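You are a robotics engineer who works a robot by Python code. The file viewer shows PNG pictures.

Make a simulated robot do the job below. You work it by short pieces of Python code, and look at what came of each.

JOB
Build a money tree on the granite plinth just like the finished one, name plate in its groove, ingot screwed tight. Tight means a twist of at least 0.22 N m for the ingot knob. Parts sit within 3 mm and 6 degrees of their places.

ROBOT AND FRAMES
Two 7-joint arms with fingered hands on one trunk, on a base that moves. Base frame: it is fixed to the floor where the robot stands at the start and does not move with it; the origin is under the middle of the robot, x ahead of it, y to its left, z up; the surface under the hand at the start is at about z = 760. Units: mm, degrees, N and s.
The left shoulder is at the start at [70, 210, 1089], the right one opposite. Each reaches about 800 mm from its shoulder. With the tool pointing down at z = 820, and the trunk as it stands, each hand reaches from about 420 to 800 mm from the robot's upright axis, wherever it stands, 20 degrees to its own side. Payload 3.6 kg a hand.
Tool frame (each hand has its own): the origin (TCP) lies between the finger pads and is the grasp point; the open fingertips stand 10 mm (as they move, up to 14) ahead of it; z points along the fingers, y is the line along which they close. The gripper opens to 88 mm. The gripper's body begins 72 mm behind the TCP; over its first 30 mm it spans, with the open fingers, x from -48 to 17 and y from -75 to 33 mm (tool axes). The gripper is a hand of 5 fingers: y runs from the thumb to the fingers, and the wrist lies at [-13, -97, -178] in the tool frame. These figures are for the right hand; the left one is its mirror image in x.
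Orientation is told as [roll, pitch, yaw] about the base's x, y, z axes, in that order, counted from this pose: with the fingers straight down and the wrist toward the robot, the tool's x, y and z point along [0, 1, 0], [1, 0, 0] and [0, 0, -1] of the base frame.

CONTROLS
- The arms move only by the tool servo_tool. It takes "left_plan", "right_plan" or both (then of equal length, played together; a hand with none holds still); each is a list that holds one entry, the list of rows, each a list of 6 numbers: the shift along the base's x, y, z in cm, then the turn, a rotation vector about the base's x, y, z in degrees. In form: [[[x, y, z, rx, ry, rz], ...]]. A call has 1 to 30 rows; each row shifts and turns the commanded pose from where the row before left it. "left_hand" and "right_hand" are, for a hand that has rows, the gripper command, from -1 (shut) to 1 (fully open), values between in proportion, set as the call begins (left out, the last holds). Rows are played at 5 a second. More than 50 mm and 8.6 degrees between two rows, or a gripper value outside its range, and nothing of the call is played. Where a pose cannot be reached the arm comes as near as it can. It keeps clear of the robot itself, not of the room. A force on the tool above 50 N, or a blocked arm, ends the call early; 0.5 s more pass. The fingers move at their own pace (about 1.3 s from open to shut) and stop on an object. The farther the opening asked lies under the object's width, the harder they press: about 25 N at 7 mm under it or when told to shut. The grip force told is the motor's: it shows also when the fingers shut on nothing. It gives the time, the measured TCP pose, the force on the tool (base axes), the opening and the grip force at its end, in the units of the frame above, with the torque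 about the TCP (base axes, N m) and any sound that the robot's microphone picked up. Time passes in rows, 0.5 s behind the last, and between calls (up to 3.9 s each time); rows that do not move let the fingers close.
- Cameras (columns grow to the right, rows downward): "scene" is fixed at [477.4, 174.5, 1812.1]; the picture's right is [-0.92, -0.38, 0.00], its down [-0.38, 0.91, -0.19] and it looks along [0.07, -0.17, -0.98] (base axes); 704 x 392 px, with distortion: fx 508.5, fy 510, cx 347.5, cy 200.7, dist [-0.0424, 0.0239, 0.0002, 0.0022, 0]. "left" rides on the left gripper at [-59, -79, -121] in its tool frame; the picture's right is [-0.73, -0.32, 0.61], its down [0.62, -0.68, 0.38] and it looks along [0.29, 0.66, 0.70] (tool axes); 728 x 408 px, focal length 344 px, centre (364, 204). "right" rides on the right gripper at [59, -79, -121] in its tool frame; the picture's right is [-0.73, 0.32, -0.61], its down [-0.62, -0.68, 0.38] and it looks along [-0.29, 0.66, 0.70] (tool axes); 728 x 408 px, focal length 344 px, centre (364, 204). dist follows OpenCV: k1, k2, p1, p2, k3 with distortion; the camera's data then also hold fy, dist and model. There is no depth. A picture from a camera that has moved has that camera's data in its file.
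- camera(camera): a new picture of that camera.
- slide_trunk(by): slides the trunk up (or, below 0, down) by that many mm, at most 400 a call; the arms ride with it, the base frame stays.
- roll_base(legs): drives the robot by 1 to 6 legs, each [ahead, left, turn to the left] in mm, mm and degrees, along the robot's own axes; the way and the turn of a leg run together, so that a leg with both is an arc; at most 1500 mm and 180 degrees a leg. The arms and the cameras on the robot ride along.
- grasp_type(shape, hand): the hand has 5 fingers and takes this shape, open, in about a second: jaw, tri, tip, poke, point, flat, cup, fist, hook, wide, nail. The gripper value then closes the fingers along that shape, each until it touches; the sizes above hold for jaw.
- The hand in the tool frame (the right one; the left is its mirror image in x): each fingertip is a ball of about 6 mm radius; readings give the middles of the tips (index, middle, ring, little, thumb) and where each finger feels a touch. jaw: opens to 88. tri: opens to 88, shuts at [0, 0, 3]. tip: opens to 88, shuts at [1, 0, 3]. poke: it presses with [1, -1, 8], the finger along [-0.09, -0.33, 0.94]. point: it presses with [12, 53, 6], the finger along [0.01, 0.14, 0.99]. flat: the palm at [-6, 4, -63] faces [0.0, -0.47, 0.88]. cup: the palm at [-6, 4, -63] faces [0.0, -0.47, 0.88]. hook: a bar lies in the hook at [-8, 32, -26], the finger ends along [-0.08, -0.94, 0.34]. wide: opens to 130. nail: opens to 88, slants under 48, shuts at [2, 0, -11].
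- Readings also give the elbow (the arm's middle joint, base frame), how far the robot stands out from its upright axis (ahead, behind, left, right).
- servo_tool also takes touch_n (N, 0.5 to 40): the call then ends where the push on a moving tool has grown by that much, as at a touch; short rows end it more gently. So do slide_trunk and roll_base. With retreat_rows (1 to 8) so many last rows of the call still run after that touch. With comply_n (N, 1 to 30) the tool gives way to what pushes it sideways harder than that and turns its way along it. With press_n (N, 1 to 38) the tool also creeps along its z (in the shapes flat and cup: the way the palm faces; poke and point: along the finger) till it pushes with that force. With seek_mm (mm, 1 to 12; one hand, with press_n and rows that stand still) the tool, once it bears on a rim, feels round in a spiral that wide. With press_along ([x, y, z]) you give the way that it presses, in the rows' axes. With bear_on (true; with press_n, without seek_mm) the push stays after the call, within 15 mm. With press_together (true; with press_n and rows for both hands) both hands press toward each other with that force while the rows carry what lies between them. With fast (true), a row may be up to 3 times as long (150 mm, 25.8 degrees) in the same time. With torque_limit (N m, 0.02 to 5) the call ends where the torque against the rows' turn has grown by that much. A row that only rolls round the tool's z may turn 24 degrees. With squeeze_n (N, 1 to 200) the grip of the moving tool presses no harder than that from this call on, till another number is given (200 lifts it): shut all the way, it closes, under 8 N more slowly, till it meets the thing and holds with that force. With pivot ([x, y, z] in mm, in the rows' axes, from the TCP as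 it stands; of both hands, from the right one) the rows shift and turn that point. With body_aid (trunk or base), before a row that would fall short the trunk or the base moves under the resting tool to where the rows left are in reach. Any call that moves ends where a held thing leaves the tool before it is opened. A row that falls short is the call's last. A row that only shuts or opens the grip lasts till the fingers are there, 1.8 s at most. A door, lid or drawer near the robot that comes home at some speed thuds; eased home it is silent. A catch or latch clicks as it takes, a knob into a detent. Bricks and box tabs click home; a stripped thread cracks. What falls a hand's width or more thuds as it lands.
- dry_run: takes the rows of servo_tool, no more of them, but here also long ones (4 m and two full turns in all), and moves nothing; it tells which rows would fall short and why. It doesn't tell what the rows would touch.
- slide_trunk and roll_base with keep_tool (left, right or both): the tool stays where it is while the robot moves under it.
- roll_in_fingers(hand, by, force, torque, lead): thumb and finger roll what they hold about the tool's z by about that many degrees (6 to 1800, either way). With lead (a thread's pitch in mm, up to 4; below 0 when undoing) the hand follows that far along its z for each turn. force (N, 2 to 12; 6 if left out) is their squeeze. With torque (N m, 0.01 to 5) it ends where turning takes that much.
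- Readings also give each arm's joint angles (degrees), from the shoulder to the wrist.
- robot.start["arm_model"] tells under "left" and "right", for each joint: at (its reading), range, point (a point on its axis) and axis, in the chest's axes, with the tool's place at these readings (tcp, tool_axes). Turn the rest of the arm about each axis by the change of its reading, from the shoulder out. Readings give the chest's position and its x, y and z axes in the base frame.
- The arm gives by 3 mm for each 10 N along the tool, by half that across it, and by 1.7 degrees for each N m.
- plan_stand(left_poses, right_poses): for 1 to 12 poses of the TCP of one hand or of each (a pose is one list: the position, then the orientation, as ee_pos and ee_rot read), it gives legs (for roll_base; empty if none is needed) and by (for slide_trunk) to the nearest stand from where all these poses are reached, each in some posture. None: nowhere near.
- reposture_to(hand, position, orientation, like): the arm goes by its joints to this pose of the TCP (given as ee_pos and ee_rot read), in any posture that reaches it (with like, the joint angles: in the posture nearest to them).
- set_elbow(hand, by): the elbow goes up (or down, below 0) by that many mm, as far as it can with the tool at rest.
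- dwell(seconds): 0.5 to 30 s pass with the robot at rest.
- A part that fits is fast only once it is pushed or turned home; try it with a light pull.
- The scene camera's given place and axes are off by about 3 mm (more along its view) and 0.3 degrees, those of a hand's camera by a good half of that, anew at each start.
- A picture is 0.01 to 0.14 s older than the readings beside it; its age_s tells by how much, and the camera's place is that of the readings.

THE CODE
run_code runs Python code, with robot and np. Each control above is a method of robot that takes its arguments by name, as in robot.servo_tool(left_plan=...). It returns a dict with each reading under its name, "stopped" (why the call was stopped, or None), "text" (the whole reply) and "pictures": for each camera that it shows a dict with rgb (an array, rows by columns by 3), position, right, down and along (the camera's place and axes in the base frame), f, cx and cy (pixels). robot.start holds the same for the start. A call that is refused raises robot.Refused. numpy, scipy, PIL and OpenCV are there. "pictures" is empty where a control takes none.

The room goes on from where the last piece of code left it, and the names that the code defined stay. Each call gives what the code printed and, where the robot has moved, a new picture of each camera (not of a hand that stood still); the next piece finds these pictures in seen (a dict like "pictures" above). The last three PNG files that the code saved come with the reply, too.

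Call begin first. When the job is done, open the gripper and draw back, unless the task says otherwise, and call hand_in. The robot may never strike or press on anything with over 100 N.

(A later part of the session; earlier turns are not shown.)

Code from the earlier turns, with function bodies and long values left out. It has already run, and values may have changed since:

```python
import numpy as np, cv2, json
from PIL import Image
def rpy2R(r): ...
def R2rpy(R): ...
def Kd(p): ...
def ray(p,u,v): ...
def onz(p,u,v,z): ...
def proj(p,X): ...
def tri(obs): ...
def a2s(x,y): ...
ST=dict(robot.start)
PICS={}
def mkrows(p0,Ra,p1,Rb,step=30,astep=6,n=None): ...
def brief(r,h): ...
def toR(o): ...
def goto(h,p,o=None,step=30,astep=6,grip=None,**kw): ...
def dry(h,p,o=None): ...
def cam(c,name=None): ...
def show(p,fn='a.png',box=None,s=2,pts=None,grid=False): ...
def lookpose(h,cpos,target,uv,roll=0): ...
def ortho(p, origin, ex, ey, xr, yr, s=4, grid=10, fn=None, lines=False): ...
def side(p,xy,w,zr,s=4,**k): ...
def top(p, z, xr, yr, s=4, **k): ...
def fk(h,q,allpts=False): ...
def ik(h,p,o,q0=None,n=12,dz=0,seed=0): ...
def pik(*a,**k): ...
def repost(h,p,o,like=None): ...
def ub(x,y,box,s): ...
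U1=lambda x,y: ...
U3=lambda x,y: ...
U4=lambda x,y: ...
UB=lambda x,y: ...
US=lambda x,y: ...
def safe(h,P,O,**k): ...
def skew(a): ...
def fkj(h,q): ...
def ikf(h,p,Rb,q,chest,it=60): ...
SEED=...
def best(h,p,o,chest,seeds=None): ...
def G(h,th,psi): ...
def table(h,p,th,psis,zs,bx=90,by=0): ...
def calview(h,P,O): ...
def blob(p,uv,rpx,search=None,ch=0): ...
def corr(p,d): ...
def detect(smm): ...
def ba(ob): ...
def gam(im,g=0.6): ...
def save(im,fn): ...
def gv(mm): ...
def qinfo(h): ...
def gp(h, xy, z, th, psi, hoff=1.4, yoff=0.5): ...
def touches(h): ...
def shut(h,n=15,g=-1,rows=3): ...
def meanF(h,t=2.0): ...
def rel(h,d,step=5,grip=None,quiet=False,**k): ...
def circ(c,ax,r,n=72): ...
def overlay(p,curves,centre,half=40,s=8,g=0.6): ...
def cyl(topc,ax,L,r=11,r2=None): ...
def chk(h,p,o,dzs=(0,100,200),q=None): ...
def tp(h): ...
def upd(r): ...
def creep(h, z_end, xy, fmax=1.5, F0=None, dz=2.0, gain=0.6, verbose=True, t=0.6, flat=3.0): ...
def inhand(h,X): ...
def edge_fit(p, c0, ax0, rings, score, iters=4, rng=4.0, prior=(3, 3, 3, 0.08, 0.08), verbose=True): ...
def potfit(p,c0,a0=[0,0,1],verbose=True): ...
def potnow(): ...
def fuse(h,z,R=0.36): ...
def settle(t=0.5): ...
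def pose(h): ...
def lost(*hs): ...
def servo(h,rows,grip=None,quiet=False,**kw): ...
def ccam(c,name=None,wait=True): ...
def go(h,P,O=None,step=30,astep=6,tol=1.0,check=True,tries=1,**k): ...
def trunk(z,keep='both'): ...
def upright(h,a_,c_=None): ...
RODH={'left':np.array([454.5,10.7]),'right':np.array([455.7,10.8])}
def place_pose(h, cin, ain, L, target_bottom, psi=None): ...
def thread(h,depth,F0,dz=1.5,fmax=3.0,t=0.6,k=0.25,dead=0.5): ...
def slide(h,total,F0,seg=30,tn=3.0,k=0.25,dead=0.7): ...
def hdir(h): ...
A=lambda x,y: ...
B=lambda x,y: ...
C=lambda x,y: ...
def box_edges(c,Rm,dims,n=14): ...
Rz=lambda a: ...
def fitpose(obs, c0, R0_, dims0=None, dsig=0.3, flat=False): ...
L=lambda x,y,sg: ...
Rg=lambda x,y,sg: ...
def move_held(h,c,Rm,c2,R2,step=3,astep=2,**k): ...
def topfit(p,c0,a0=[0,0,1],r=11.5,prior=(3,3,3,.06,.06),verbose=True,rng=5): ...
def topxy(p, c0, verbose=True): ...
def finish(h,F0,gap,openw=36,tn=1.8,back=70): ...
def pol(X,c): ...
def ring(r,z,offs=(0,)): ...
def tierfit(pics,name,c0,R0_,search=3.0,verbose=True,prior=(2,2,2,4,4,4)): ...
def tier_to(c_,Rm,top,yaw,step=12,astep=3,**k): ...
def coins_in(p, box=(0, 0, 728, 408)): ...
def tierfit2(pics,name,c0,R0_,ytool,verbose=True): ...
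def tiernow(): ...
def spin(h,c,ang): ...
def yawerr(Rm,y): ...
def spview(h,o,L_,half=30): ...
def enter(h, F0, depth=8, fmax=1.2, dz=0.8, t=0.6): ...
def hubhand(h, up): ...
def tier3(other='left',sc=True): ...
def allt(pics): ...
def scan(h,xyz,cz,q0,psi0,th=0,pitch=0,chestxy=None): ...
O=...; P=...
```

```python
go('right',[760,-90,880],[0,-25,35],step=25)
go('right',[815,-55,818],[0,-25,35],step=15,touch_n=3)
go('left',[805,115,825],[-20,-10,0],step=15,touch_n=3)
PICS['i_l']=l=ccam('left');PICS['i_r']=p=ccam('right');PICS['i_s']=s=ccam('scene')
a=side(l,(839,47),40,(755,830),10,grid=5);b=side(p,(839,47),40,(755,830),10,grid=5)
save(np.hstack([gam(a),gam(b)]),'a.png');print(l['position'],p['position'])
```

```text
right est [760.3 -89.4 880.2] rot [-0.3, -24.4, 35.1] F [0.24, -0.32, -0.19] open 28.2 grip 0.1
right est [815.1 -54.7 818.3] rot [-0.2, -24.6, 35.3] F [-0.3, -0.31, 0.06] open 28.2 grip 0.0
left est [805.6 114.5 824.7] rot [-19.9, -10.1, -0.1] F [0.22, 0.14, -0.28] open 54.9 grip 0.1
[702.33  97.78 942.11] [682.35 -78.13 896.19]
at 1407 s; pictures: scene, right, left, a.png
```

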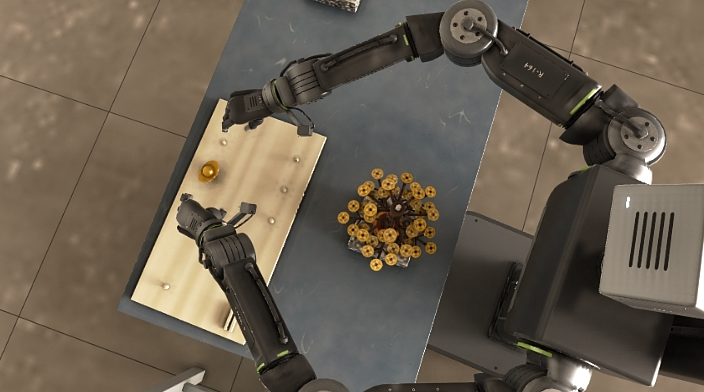

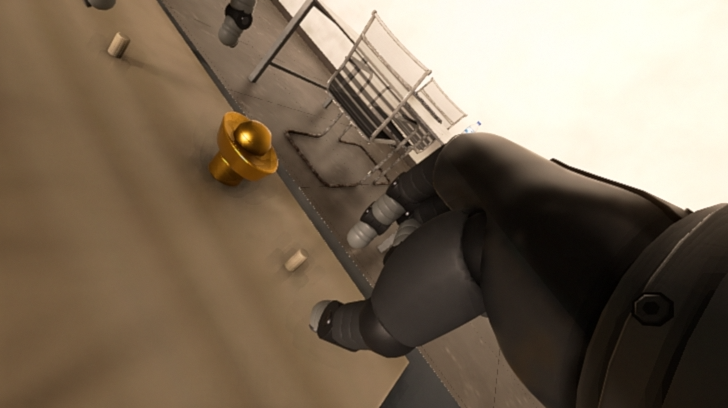

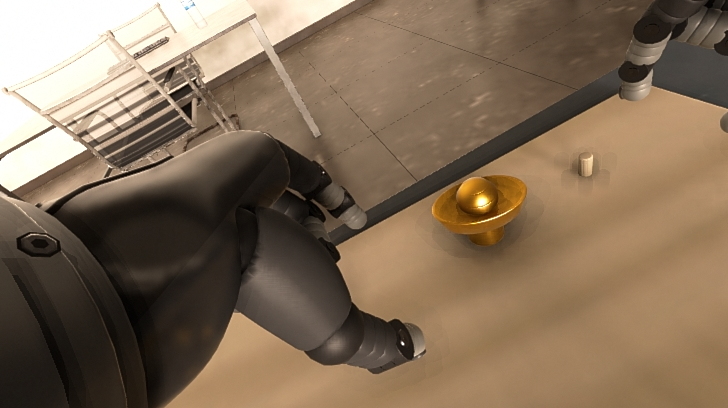

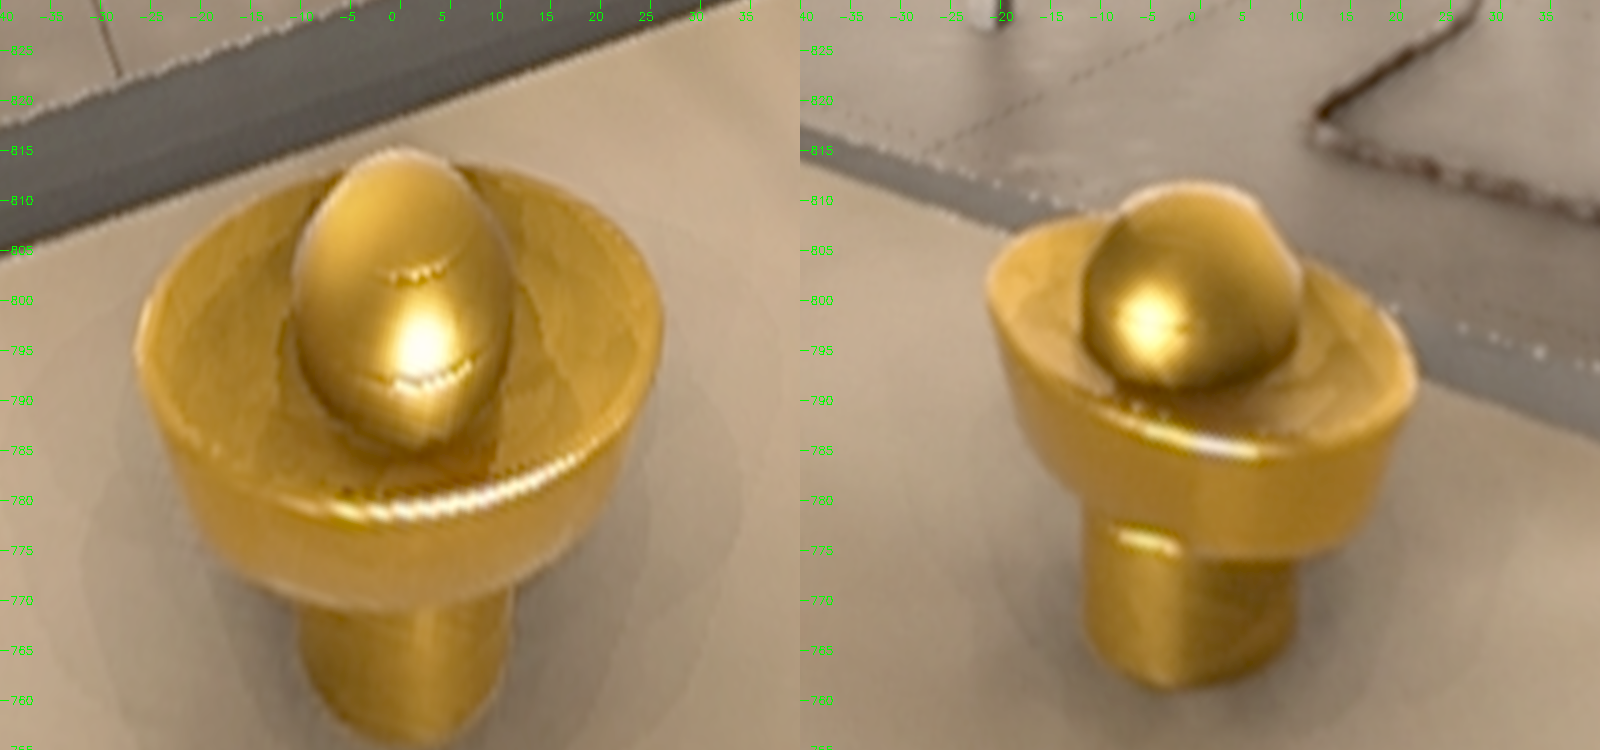

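```python
ims=[gam(top(q,797.5,(803,873),(12,82),8,grid=5)) for q in (l,p,s)]
save(np.hstack(ims),'a.png')
```

```text
at 1407 s; pictures: a.png
```

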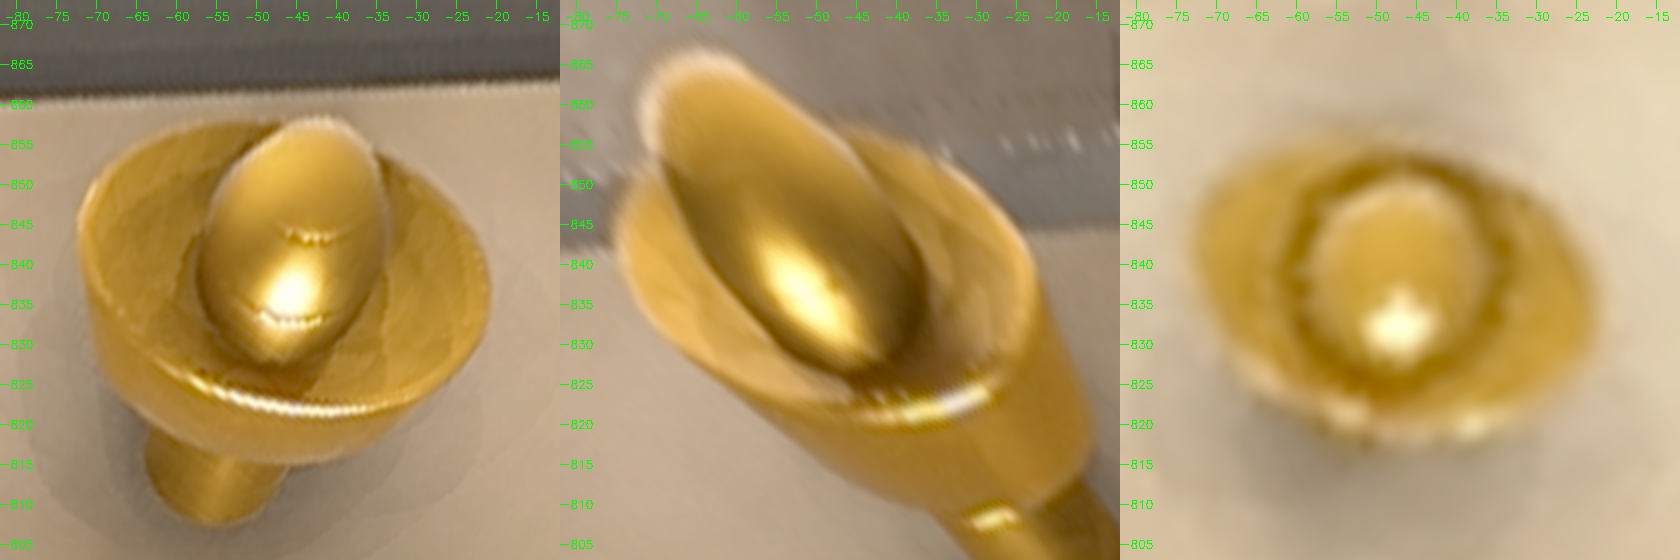

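```python
IM=dict(a=26.3,b=17.4,zr=29.3,a2=22.0,b2=14.5,z2=16.0,r=11,zs=31.0)
def ell(c,Rm,a,b,z,n=90):
    t=np.linspace(0,2*np.pi,n,endpoint=False);return np.array(c)+(Rm@np.vstack([b*np.cos(t),a*np.sin(t),z+0*t])).T
def ingot(c,Rm,p):
    S=np.array(c)+Rm[:,2]*IM['zs']
    return [ell(c,Rm,IM['a'],IM['b'],IM['zr']),ell(c,Rm,IM['a2'],IM['b2'],IM['z2'],60),ell(c,Rm,11,11,0,40),circ(S,S-p['position'],11,40)]
ci=np.array([837.8,47.0,769.2]);Ri=Rz(-13.5)
save(np.hstack([overlay(q,ingot(ci,Ri,q),ci+[0,0,20],h_,s_) for q,h_,s_ in ((l,56,6),(p,48,7),(s,21,16))]),'a.png')
for cz in (940,970,1000,1020):
    for th in (0,8):
        r=best('left',[838,47,794],G('left',th,-13),[92,-7,cz],[ST['left_joint angles']]);print(cz,th,None if r is None else (round(r[1]),r[2].round(),r[3][3].round()))
```

```text
940 0 (12, array([ 91.,  -5., -73.,  14.,  70., -58.,   7.]), array([462., 148., 954.]))
940 8 (9, array([ 90.,  -4., -68.,  11.,  75., -57.,   3.]), array([463., 153., 955.]))
970 0 (16, array([ 87.,  -3., -73.,  18.,  68., -56.,   9.]), array([464., 157., 966.]))
970 8 (10, array([ 87.,  -4., -68.,  12.,  74., -55.,   3.]), array([464., 155., 968.]))
1000 0 (13, array([ 85.,  -5., -71.,  15.,  65., -53.,   7.]), array([462., 150., 982.]))
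1000 8 (9, array([ 84.,  -4., -66.,  11.,  72., -52.,   2.]), array([463., 153., 984.]))
1020 0 (9, array([ 83.,  -7., -69.,  11.,  64., -51.,   5.]), array([460., 140., 996.]))
1020 8 None
at 1407 s; pictures: none, as the robot has not moved
```

```python
print(ST['stands out'],ST['robot x, y, heading'])
im=np.hstack([overlay(q,ingot(ci,Ri,q),ci+[0,0,20],h_,s_) for q,h_,s_ in ((l,56,6),(p,48,7))]);Image.fromarray(im).save('b.png')
for pitch in (0,-5,-8):
  for th in (0,10,20):
    for psi in (-13,0):
        r=best('left',[838,47,794],[-th,pitch,psi],[92,-7,1000],[ST['left_joint angles']]);print(pitch,th,psi,None if r is None else (round(r[1]),r[2].round(),r[3][3].round()))
print(robot.plan_stand(left_poses=[[838,47,794,0,0,-13]])['text'])
```

```text
[758.0, 267.0, 419.0, 380.0] [87.9, -7.1, -0.1]
0 0 -13 (13, array([ 85.,  -5., -71.,  15.,  65., -53.,   7.]), array([462., 150., 982.]))
0 0 0 (15, array([ 85.,  -6., -75.,  17.,  58., -56.,  27.]), array([461., 144., 982.]))
0 10 -13 (11, array([ 84.,  -3., -65.,  13.,  73., -52.,   2.]), array([462., 151., 986.]))
0 10 0 (26, array([ 83.,   3., -75.,  29.,  65., -54.,  32.]), array([466., 189., 971.]))
0 20 -13 None
0 20 0 (30, array([ 80.,   7., -71.,  33.,  70., -50.,  31.]), array([464., 215., 959.]))
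-5 0 -13 (29, array([ 82.,   6., -76.,  37.,  60., -51.,  22.]), array([465., 205., 964.]))
-5 0 0 (25, array([ 83.,   3., -80.,  37.,  52., -56.,  41.]), array([465., 193., 968.]))
-5 10 -13 (30, array([ 80.,   7., -71.,  35.,  69., -49.,  16.]), array([464., 215., 958.]))
-5 10 0 (30, array([ 81.,   8., -76.,  41.,  58., -51.,  41.]), array([464., 220., 959.]))
-5 20 -13 (28, array([ 78.,   7., -63.,  30.,  78., -48.,   7.]), array([463., 216., 951.]))
-5 20 0 (34, array([ 78.,  12., -72.,  44.,  63., -47.,  38.]), array([460., 240., 946.]))
-8 0 -13 (31, array([ 80.,   9., -76.,  43.,  56., -50.,  27.]), array([464., 221., 956.]))
-8 0 0 (26, array([ 82.,   6., -80.,  43.,  48., -55.,  46.]), array([465., 208., 962.]))
-8 10 -13 (33, array([ 79.,  10., -71.,  41.,  66., -47.,  20.]), array([462., 231., 949.]))
-8 10 0 (31, array([ 79.,  11., -76.,  47.,  53., -50.,  45.]), array([462., 232., 952.]))
-8 20 -13 (34, array([ 76.,  11., -64.,  37.,  76., -45.,  10.]), array([460., 233., 941.]))
-8 20 0 (36, array([ 76.,  14., -71.,  48.,  59., -45.,  42.]), array([457., 250., 939.]))
legs: [[75.0, 0.0, 0.0], [0.0, 0.0, -15.0]]
by: 0.0
at 1407 s; pictures: scene, b.png
```

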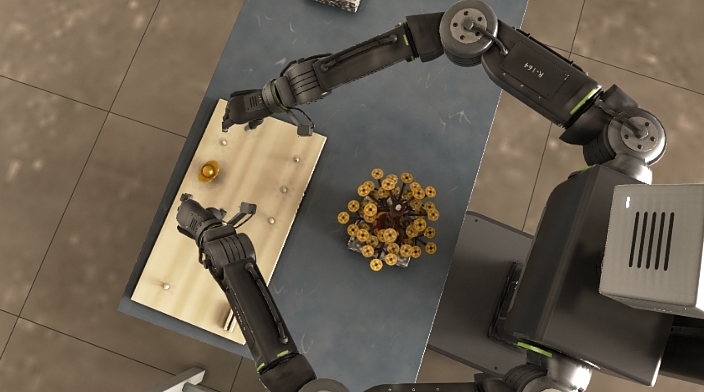

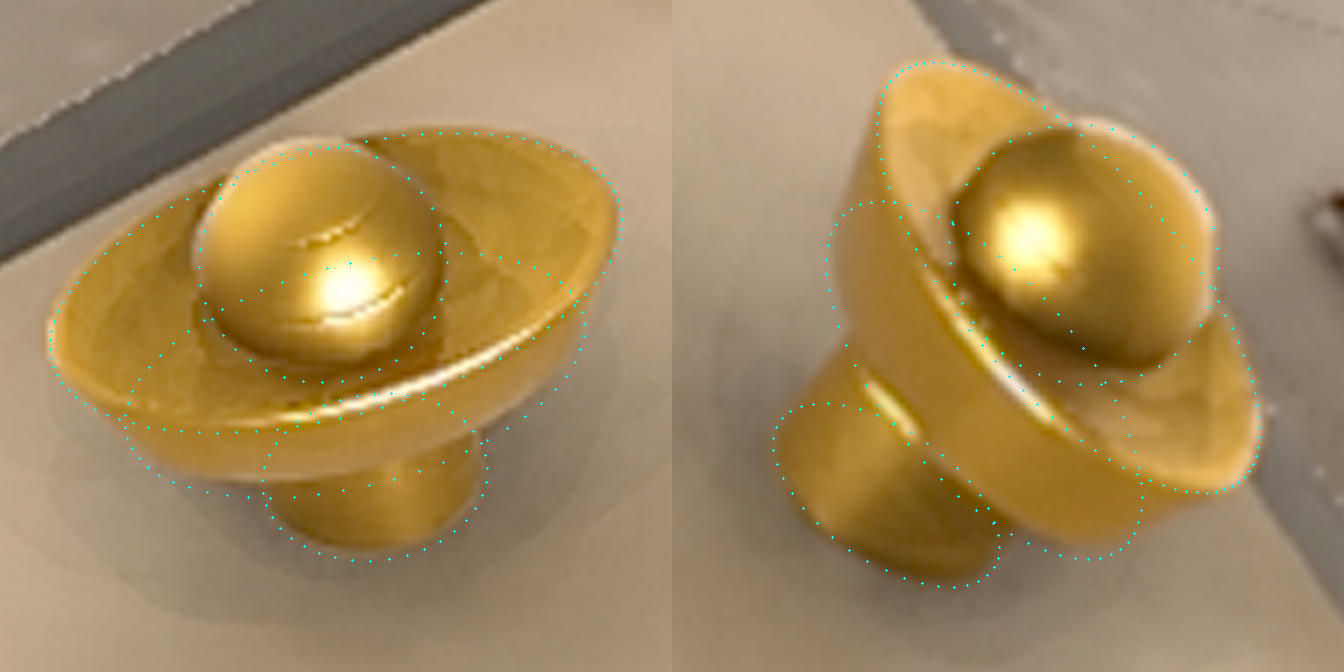

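```python
IM.update(a2=20.6,b2=13.4,zs=31.8,r=10.6)
go('right',[790,-80,880],None,step=20)
go('left',[805,100,895],None,step=20)
trunk(1010,None)
r=upd(robot.grasp_type(shape='tri',hand='left'))
servo('left',[[0]*6]*6,grip=gv(48),quiet=True);print(ST['left_fingertips'],ST['left_opening'])
go('left',[815,60,850],[0,-6,-13.5],step=15,astep=4);print(ST['left_elbow'],ST['left_joint angles'])
print(robot.dry_run(left_plan=[mkrows(*pose('left'),np.array([838,47,830]),rpy2R([0,-5,-13.5]),10,3)+[[0,0,-1,0,0,0]]*4])['text'])
```

```text
right est [789.3 -79.8 880.5] rot [-0.2, -24.6, 35.3] F [-0.48, 0.18, -0.32] open 28.2 grip 0.0
left est [805.2  99.5 894.4] rot [-19.9, -10.1, -0.1] F [0.19, 0.11, -0.24] open 54.9 grip 0.1
trunk [91.9, -7.3, 1010.3] None
[[-6.8, 30.0, 3.3], [7.3, 29.3, 2.8], [20.7, -5.7, -46.2], [29.7, -6.8, -51.6], [0.4, -31.0, 2.6]] 47.7
left est [815.4  59.7 849.6] rot [-0.2, -6.0, -13.4] F [-0.16, 0.15, 0.14] open 47.7 grip 0.0
[456.9, 260.7, 1046.9] [97.5, 16.2, -104.1, 56.9, 78.6, -46.3, 36.6]
every row is in reach
left fingertips at the last pose, as now bent (base frame): [[865.0, 35.0, 790.0], [868.0, 48.0, 790.0], [832.0, 71.0, 835.0], [833.0, 80.0, 841.0], [808.0, 56.0, 784.0]]
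at 1422 s; pictures: scene, right, left
```

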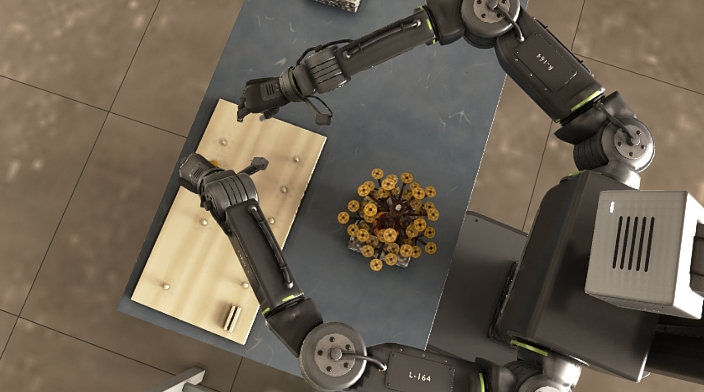

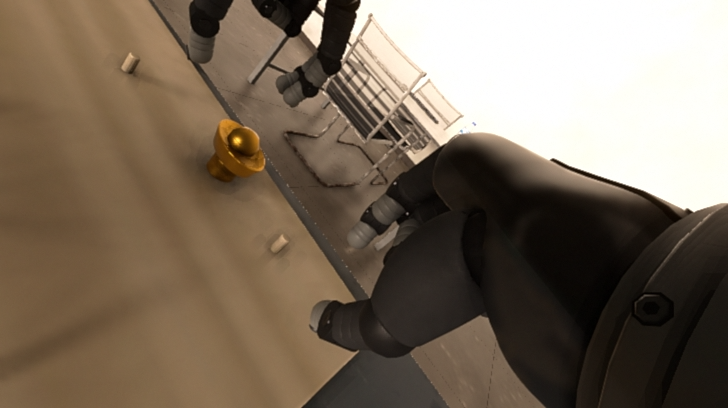

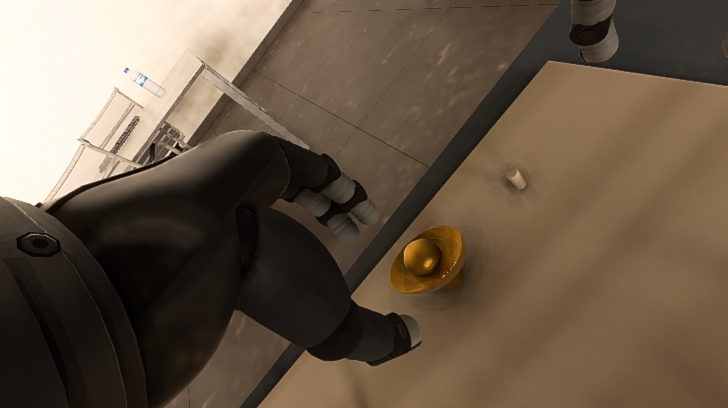

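```python
go('left',[838,47,828],[0,-4.5,-13.5],step=8,astep=3);print(ST['left_elbow'],ST['left_joint angles'])
go('left',[837.8,47,808],[0,-4.5,-13.5],step=5,touch_n=2.5,tol=.7);print(ST['left_elbow'],ST['left_joint angles'])
l=ccam('left');p=ccam('right')
im=np.hstack([overlay(q,ingot(ci,Ri,q),ci+[0,0,25],h_,s_) for q,h_,s_ in ((l,84,4),(p,56,6))]);Image.fromarray(im).save('b.png')
```

```text
left est [837.7  47.4 827.9] rot [0.1, -4.6, -13.5] F [-0.06, -0.1, 0.1] open 47.7 grip 0.0
[467.8, 214.5, 1018.6] [92.8, 7.6, -101.3, 40.1, 83.1, -46.1, 25.7]
left est [837.9  47.3 807.7] rot [0.1, -4.6, -13.5] F [-0.41, -0.09, 0.01] open 47.7 grip 0.1
[468.9, 212.3, 1008.8] [90.8, 7.4, -101.4, 39.6, 81.8, -44.4, 26.2]
at 1427 s; pictures: scene, left, b.png
```

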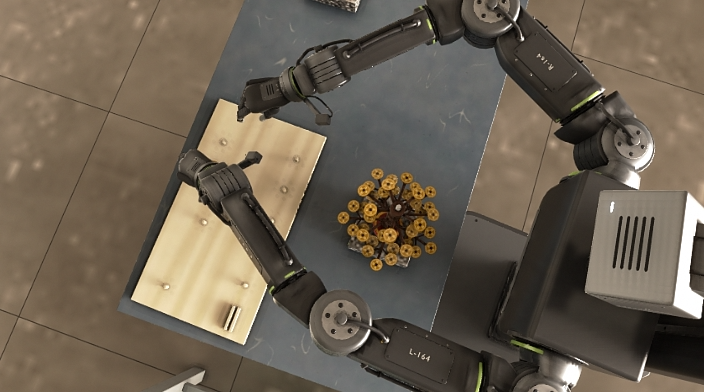

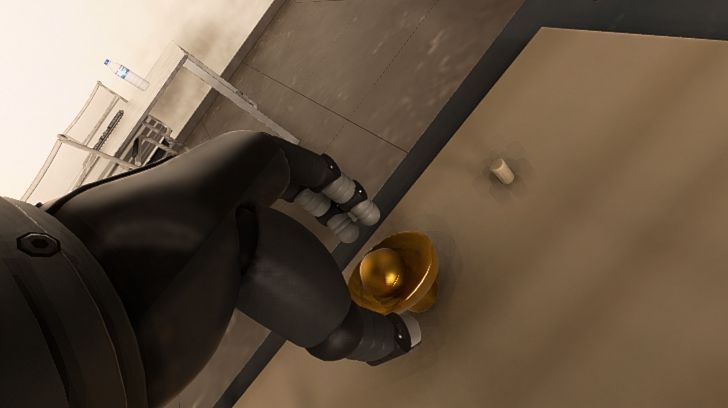

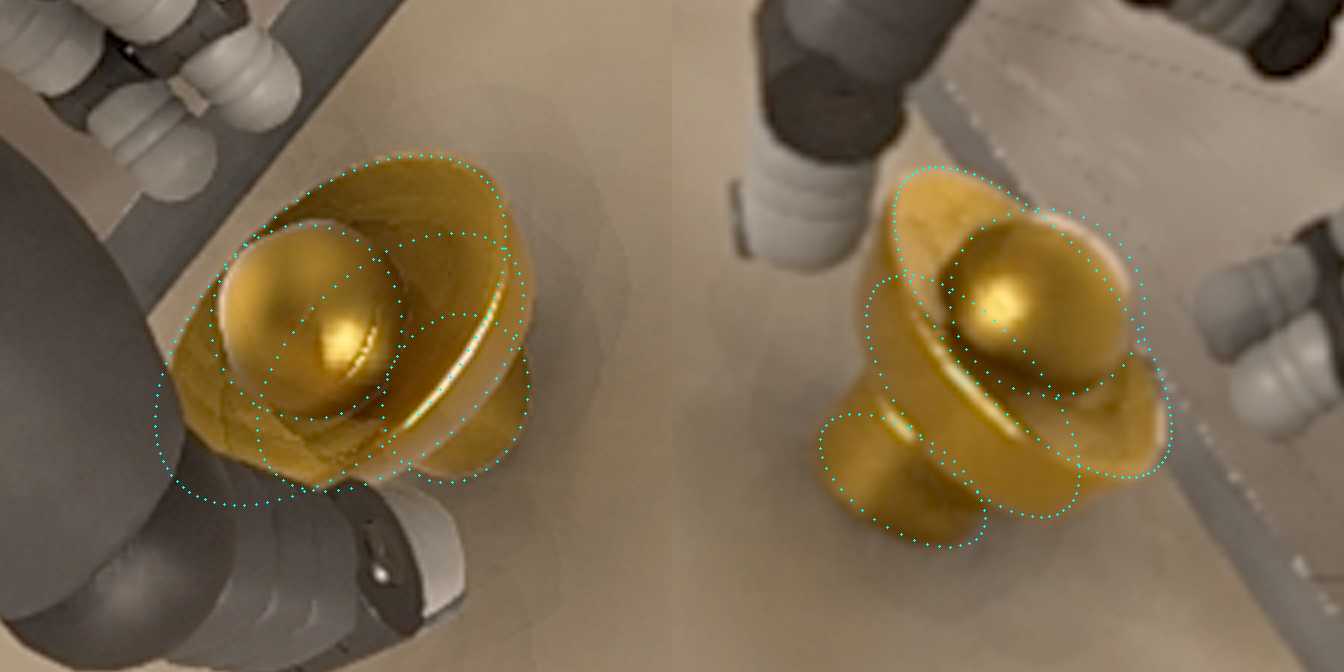

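```python
go('left',[837.8,47,794.4],[0,-4.5,-13.5],step=3,touch_n=2.5,tol=.7)
shut('left',8,rows=8)
p0,Ra=pose('left');II=dict(c=Ra.T@(ci-p0),R=Ra.T@Ri);print(II['c'])
def iview(extra=(),hs=((96,4),(64,6))):
    l=ccam('left');p=ccam('right',wait=False);p0,Ra=pose('left');c=p0+Ra@II['c'];Rm=Ra@II['R']
    im=np.hstack([overlay(q,ingot(c,Rm,q),c+[0,0,22],h_,s_) for q,(h_,s_) in zip((l,p),hs)]);return im,l,p
im,l,p=iview();Image.fromarray(im).save('a.png')
r=rel('left',[0,0,16],2,quiet=True);print(meanF('left',1.0),ST['left_opening'],ST['left_finger_force'])
im,l,p=iview();Image.fromarray(im).save('b.png')
```

```text
left est [837.9  47.4 794.3] rot [0.1, -4.6, -13.5] F [0.06, 0.22, -0.29] open 47.7 grip 0.1
left pos [838.3, 48.2, 793.9] rot [0.1, -4.6, -13.5] F [0.1, 0.2, 0.4] T [0.01, 0.01, 0.01] open 25.6 grip 7.8 stop None
  tips [[-6.5, 18.0, 3.4], [6.8, 18.1, 3.4], [20.5, -5.7, -55.4], [31.4, -4.5, -59.5], [-0.1, -20.9, 1.5]]
left_touch: [[-6.9, 13.9, 1.3], [6.8, 13.7, 1.6], -, -, [-1.3, -17.0, 2.4]]
[-0.45 -2.05 25.02]
[ 0.24  0.17 -0.67] 27.0 8.2
at 1437 s; pictures: scene, left, a.png, b.png
```

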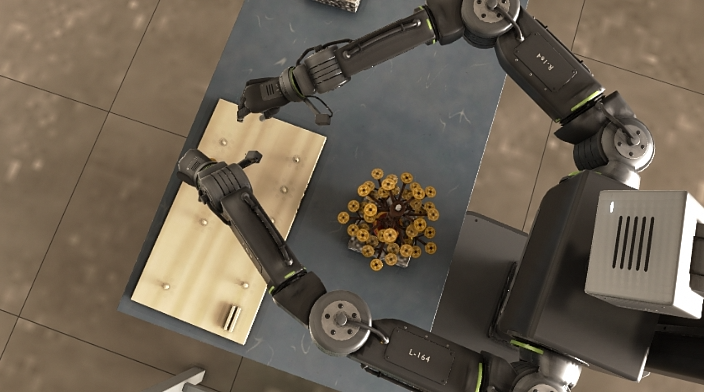

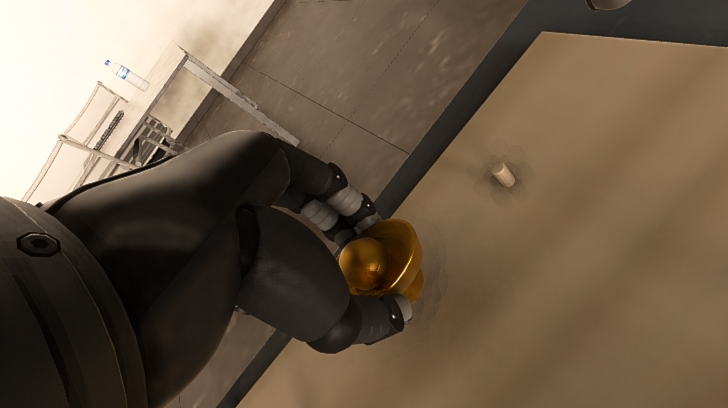

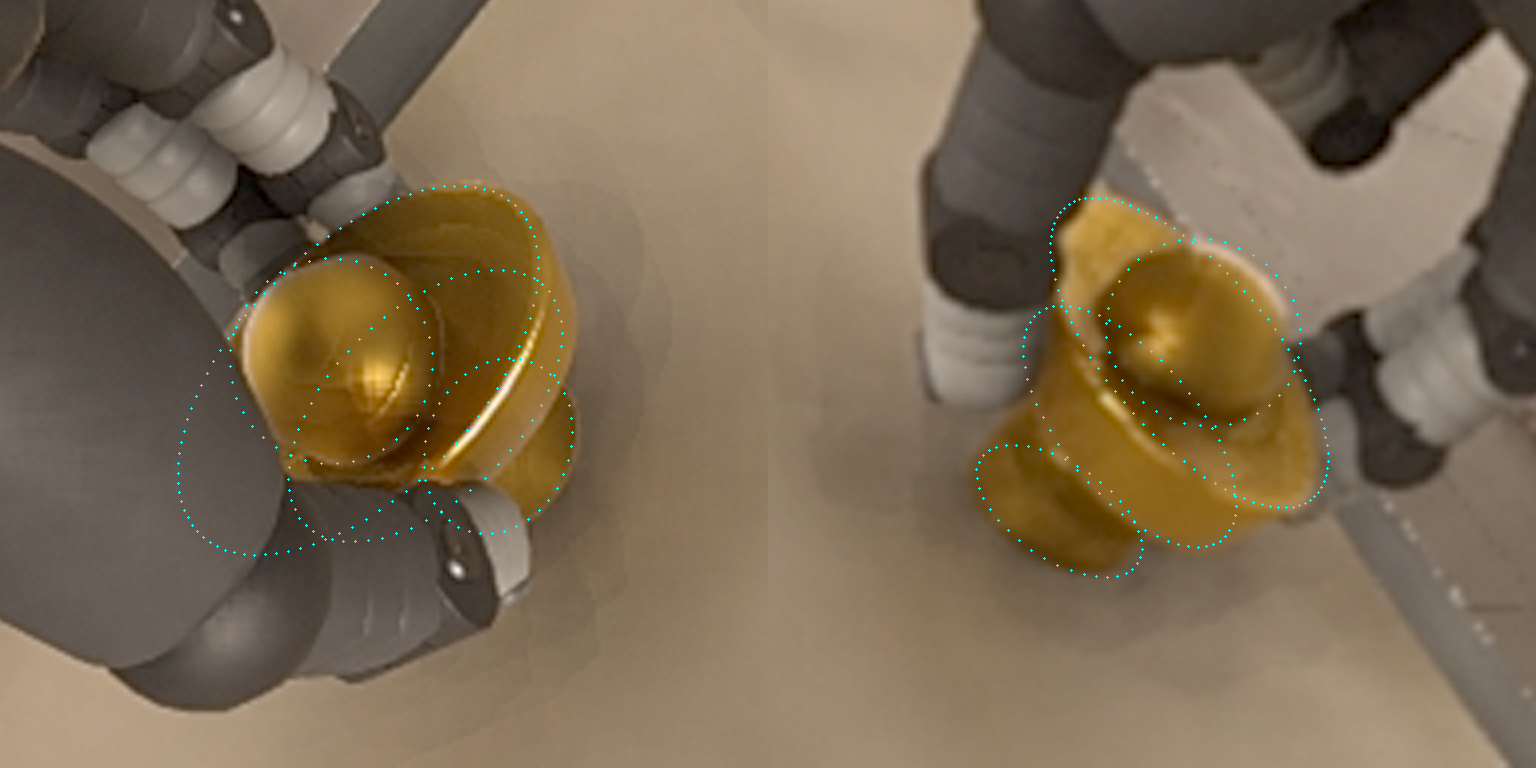

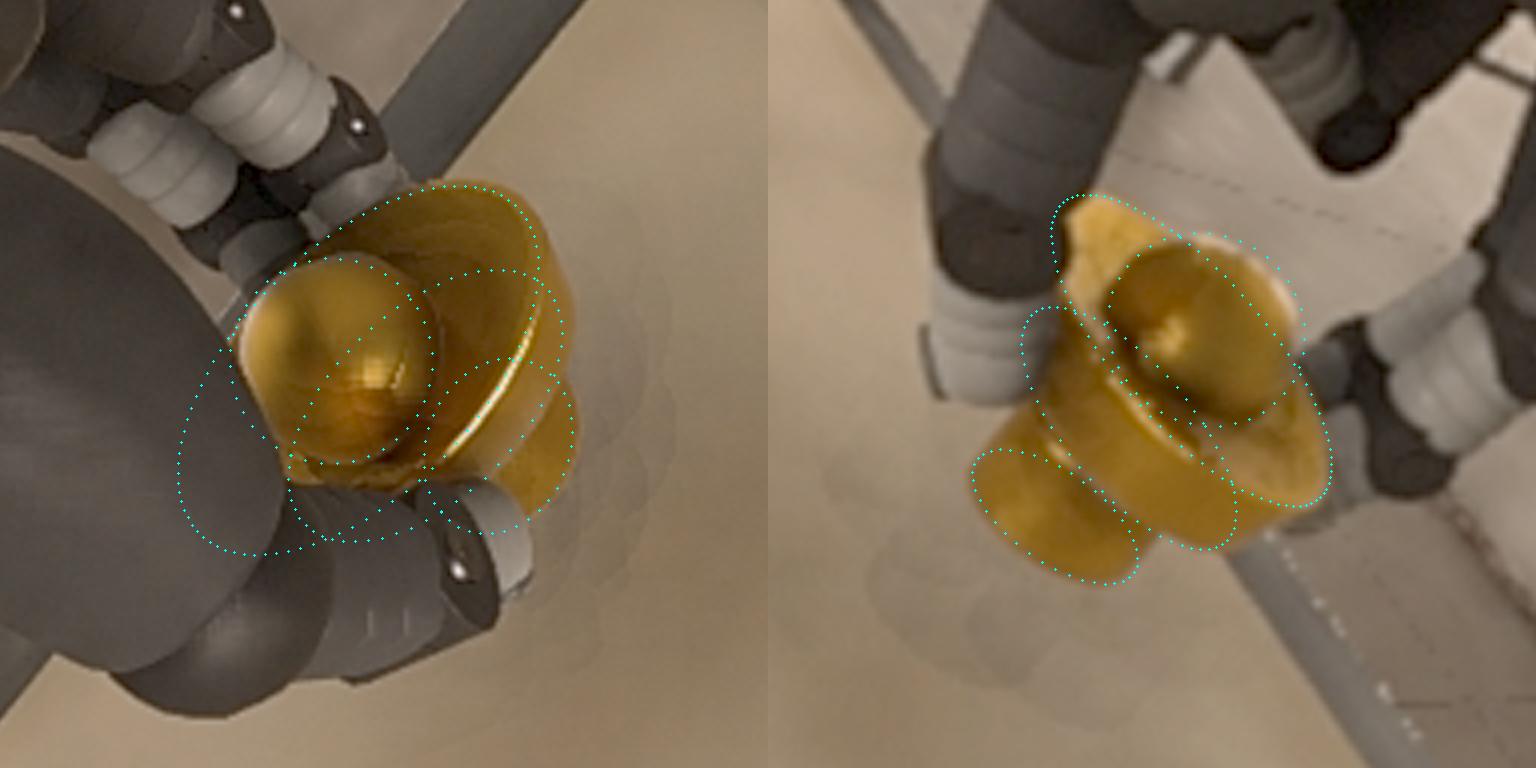

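```python
rel('left',[-20,0,50],10,quiet=True)
go('left',[770,70,880],None,step=12)
trunk(1250,None)
print(pose('left')[0],pose('right')[0],ST['left_opening'],ST['left_finger_force'])
go('right',[640,-130,1110],[10,-30,55],step=30);go('right',[570,-110,1080],[20,-35,68],step=30)
for cz in (1200,1250,1300,1350,1400):
    o=scan('left',[454.5,10.7,1045],cz,[60,44,-81,127,58,-49,54],-50,pitch=-4.5)
    print(cz,' '.join('%d:%.0f'%(k,o[k][0]) for k in sorted(o)))
    o=scan('left',[454.5,10.7,1045],cz,[60,44,-81,127,58,-49,54],-50,pitch=0)
    print('  p0',' '.join('%d:%.0f'%(k,o[k][0]) for k in sorted(o)))
print(ST['left_joint angles'])
```

```text
left est [770.   69.4 879.7] rot [0.1, -4.6, -13.5] F [0.05, 0.33, -0.95] open 25.9 grip 8.2
trunk [93.4, -8.1, 1249.0] None
[ 769.    70.1 1127.2] [ 788.9  -79.1 1090.5] 25.9 8.4
right est [ 640.1 -129.6 1110.2] rot [10.2, -30.1, 55.1] F [-0.27, 0.3, 0.15] open 28.2 grip 0.1
right est [ 570. -110. 1080.] rot [19.8, -35.1, 68.5] F [-0.04, -0.25, -0.02] open 28.2 grip 0.1
1200 -155:0 -140:7 -125:14 -110:20 -95:19 -80:12 -65:7 -50:3 -35:0 -20:0 -5:2 10:6 25:10 40:10 55:8 70:5 85:1
  p0 -155:2 -140:8 -125:14 -110:19 -95:20 -80:14 -65:9 -50:5 -35:3 -20:3 -5:5 10:8 25:11 40:11 55:9 70:7 85:4 100:1 115:0
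1250 -155:3 -140:10 -125:16 -110:22 -95:19 -80:13 -65:7 -50:3 -35:1 -20:1 -5:3 10:7 25:8 40:9 55:9 70:6 85:2 100:0
  p0 -170:0 -155:5 -140:11 -125:17 -110:22 -95:20 -80:14 -65:9 -50:5 -35:3 -20:3 -5:5 10:8 25:10 40:11 55:10 70:6 85:2 100:0
1300 -170:0 -155:6 -140:12 -125:18 -110:24 -95:21 -80:15 -65:10 -50:6 -35:3 -20:3 -5:3 10:3 25:4 40:5 55:2 70:0
  p0 -185:0 -170:3 -155:8 -140:13 -125:19 -110:24 -95:21 -80:16 -65:11 -50:8 -35:6 -20:5 -5:6 10:6 25:6 40:8 55:3 70:0
1350 -170:2 -155:7 -140:13 -125:19 -110:26 -95:25 -80:19 -65:14 -50:10 -35:8 -20:0
  p0 -185:1 -170:5 -155:10 -140:15 -125:20 -110:25 -95:25 -80:20 -65:15 -50:11 -35:10 -20:4 -5:2 10:1 25:2 40:4
1400 -185:0 -170:3 -155:8 -140:14 -125:21 -110:27 -95:30 -80:24 -65:19 -50:16 -35:12
  p0 -200:0 -185:2 -170:6 -155:11 -140:16 -125:21 -110:26 -95:30 -80:25 -65:20 -50:17 -35:12 -20:2
[105.5, 23.9, -107.3, 74.1, 78.1, -50.8, 45.3]
at 1452 s; pictures: scene, right, left
```

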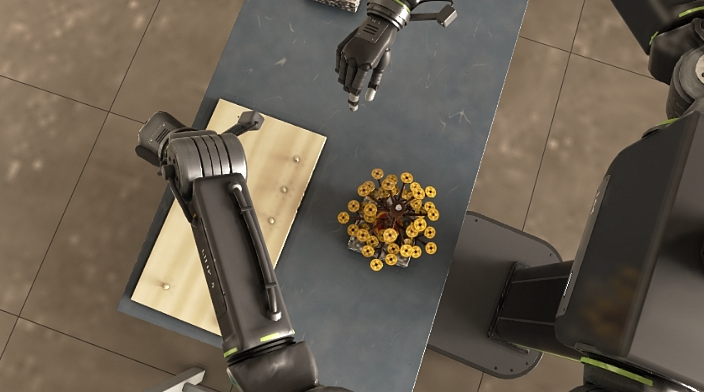

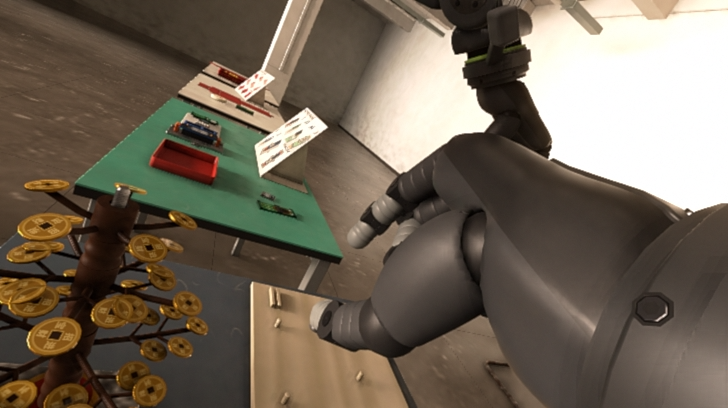

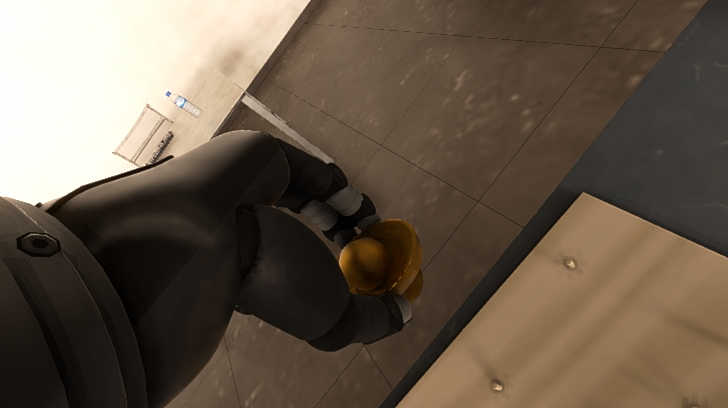

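```python
for cx,cy in ((40,-7),(0,-7),(-40,-7),(0,-60),(0,50)):
  for cz in (1200,1280,1360):
    o=scan('left',[454.5,10.7,1045],cz,[60,44,-81,127,58,-49,54],-50,pitch=0,chestxy=(cx,cy))
    print(cx,cy,cz,' '.join('%d:%.0f'%(k,o[k][0]) for k in sorted(o)))
```

```text
40 -7 1200 -140:3 -125:10 -110:16 -95:22 -80:25 -65:20 -50:16 -35:14 -20:13 -5:13 10:11 25:10 40:9 55:7 70:4 85:0
40 -7 1280 -155:2 -140:8 -125:14 -110:20 -95:25 -80:27 -65:21 -50:17 -35:15 -20:12 -5:9 10:8 25:8 40:8 55:8 70:6 85:4 100:0
40 -7 1360 -170:0 -155:5 -140:11 -125:17 -110:23 -95:28 -80:30 -65:26 -50:23 -35:17 -20:9 -5:5 10:3 25:3 40:3 55:4 70:3
0 -7 1200 -140:0 -125:6 -110:13 -95:19 -80:24 -65:26 -50:24 -35:21 -20:16 -5:13 10:11 25:10 40:8 55:5 70:1
0 -7 1280 -140:4 -125:11 -110:17 -95:23 -80:27 -65:28 -50:25 -35:20 -20:15 -5:11 10:9 25:8 40:7 55:6 70:3 85:0
0 -7 1360 -155:0 -140:7 -125:13 -110:20 -95:26 -80:30 -65:30 -50:27 -35:21 -20:13 -5:8 10:5 25:4 40:4 55:3 70:2 85:0
-40 -7 1200 -125:2 -110:10 -95:17 -80:22 -65:25 -50:25 -35:22 -20:18 -5:14 10:11 25:9 40:7 55:3 70:0
-40 -7 1280 -125:6 -110:14 -95:21 -80:26 -65:28 -50:27 -35:22 -20:17 -5:12 10:10 25:8 40:6 55:4 70:1
-40 -7 1360 -140:1 -125:9 -110:17 -95:23 -80:29 -65:31 -50:29 -35:24 -20:17 -5:11 10:7 25:5 40:4 55:2 70:0
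0 -60 1200 -125:5 -110:11 -95:17 -80:22 -65:25 -50:22 -35:18 -20:16 -5:12 10:10 25:9 40:8 55:6 70:4 85:0
0 -60 1280 -140:3 -125:9 -110:15 -95:21 -80:26 -65:28 -50:23 -35:19 -20:15 -5:10 10:7 25:6 40:6 55:6 70:6 85:3 100:1
0 -60 1360 -155:0 -140:6 -125:12 -110:18 -95:25 -80:29 -65:31 -50:28 -35:23 -20:15 -5:8 10:4 25:3 40:3 55:3 70:4 85:3 100:0
0 50 1200 -140:0 -125:8 -110:15 -95:21 -80:25 -65:26 -50:25 -35:21 -20:17 -5:14 10:12 25:9 40:6 55:2
0 50 1280 -140:4 -125:11 -110:18 -95:24 -80:28 -65:28 -50:25 -35:20 -20:15 -5:12 10:9 25:8 40:6 55:3 70:0
0 50 1360 -155:0 -140:7 -125:14 -110:21 -95:27 -80:30 -65:29 -50:25 -35:19 -20:13 -5:8 10:6 25:4 40:3 55:1 70:0
at 1452 s; pictures: none, as the robot has not moved
```

```python
go('right',[600,-130,1100],None,step=30)
r=upd(robot.roll_base(legs=[[-45,0,0]]));print(r['robot x, y, heading'],r['stopped'],r['chest position']);lost();settle()
print(pose('left')[0],pose('right')[0],ST['left_opening'],ST['left_finger_force'])
def rotrows(ang,n): return [[0,0,0,0,0,ang/n]]*n
p0,Ra=pose('left')
for ps in (55,45):
    rows=mkrows(p0,Ra,np.array([454.5,10.7,1100]),rpy2R([0,-4.5,-13.5]),120,20)+rotrows(ps+13.5,3)+[[0,0,-4.5,0,0,0]]+rotrows(-180,10)+rotrows(180,10)
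    print(len(rows),robot.dry_run(left_plan=[rows])['text'])
```

```text
right est [ 600.2 -130.  1100.6] rot [20.3, -35.3, 68.1] F [0.34, 0.34, -0.1] open 28.2 grip 0.1
[42.5, -7.5, -0.1] None [50.9, -8.0, 1252.0]
[ 725.01   69.5  1126.49] [ 556.3  -130.1  1101.09] 25.9 7.4
27 every row is in reach
left fingertips at the last pose, as now bent (base frame): [[470.0, 22.0, 1054.0], [459.0, 30.0, 1054.0], [432.0, 16.0, 1110.0], [423.0, 21.0, 1114.0], [442.0, -6.0, 1052.0]]
27 every row is in reach
left fingertips at the last pose, as now bent (base frame): [[472.0, 19.0, 1054.0], [462.0, 29.0, 1054.0], [433.0, 20.0, 1110.0], [425.0, 26.0, 1114.0], [439.0, -4.0, 1052.0]]
at 1457 s; pictures: scene, right, left
```

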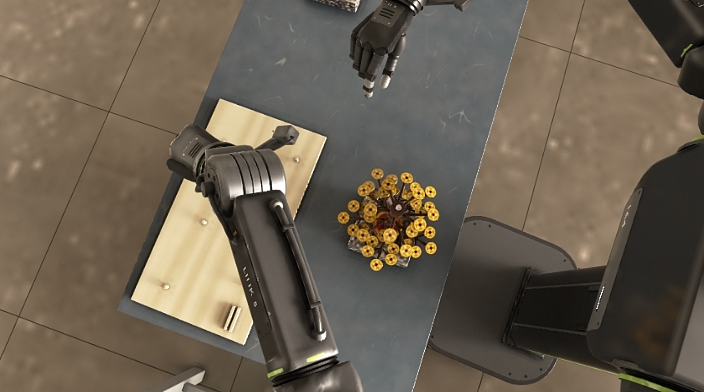

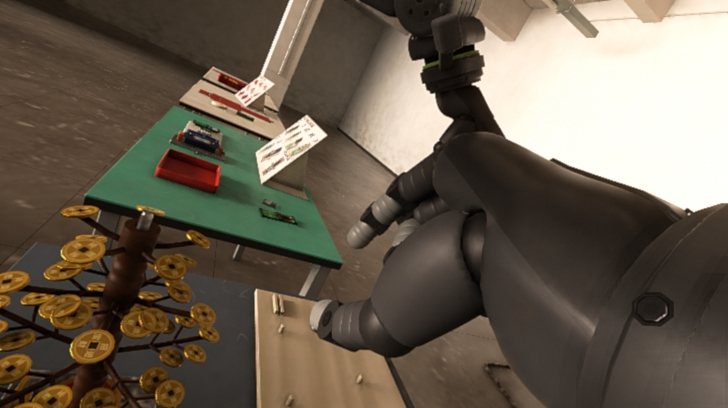

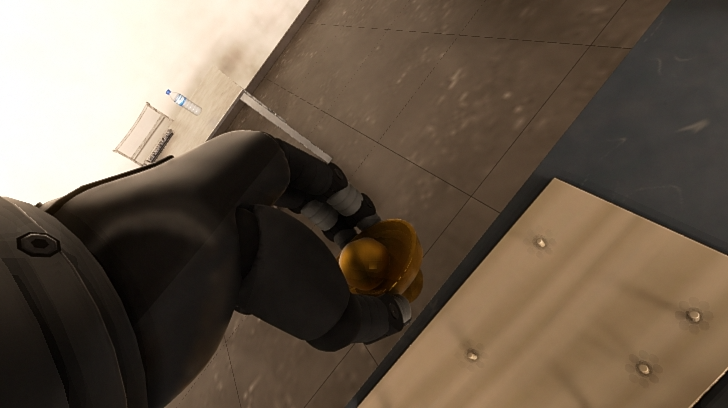

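```python
go('right',[570,-115,1065],[20,-38,72],step=20)
def ipose(psi,zb,xy=None):
    xy=RODH['left'] if xy is None else xy
    R1=Rz(psi)@II['R'].T
    return np.array([xy[0],xy[1],zb])-R1@II['c'],R1
P,R1=ipose(-13.5,1085);go('left',P,R1,step=20,astep=4)
P,R1=ipose(-35,1045);go('left',P,R1,step=10,astep=4);print(ST['left_joint angles'],ST['left_elbow'])
im,l,p=iview();Image.fromarray(im).save('b.png')
allt([l]);allt([p])
save(gam(side(p,RODH['right'],40,(1005,1095),10,grid=5)),'a.png');print(p['position'])
```

```text
right est [ 569.6 -115.1 1065.7] rot [19.8, -38.1, 72.1] F [-0.25, -0.26, -0.19] open 28.2 grip 0.1
left est [ 455.    10.5 1110.5] rot [0.2, -4.6, -13.6] F [-0.21, 0.07, -0.65] open 25.1 grip 8.0
left est [ 455.6   10.8 1069.8] rot [0.3, -4.4, -34.9] F [-0.14, 0.13, -0.61] open 25.9 grip 7.6
[116.3, 34.0, -118.7, 135.5, 50.2, -52.4, 84.6] [362.5, 354.1, 1355.7]
small   tier [ 454.71   10.74 1014.49] tilt [-0.23 -0.01] yaw 23.9 n 3 good 3
mid   tier [455.37   9.87 969.44] tilt [-0.89 -0.46] yaw 57.3 n 3 good 2
big   tier [455.4    9.71 909.18] tilt [-0.39 -0.59] yaw 21.7 n 6 good 6
small   tier [ 455.92   11.2  1015.21] tilt [-0.13  0.05] yaw 23.7 n 3 good 3
mid   tier [456.56  10.39 969.44] tilt [-0.07 -0.15] yaw 57.2 n 2 good 2
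big   tier [455.94  10.51 908.9 ] tilt [ 0.04 -0.01] yaw 21.7 n 4 good 4
[ 512.88 -247.7  1123.26]
at 1467 s; pictures: scene, right, left, b.png, a.png
```

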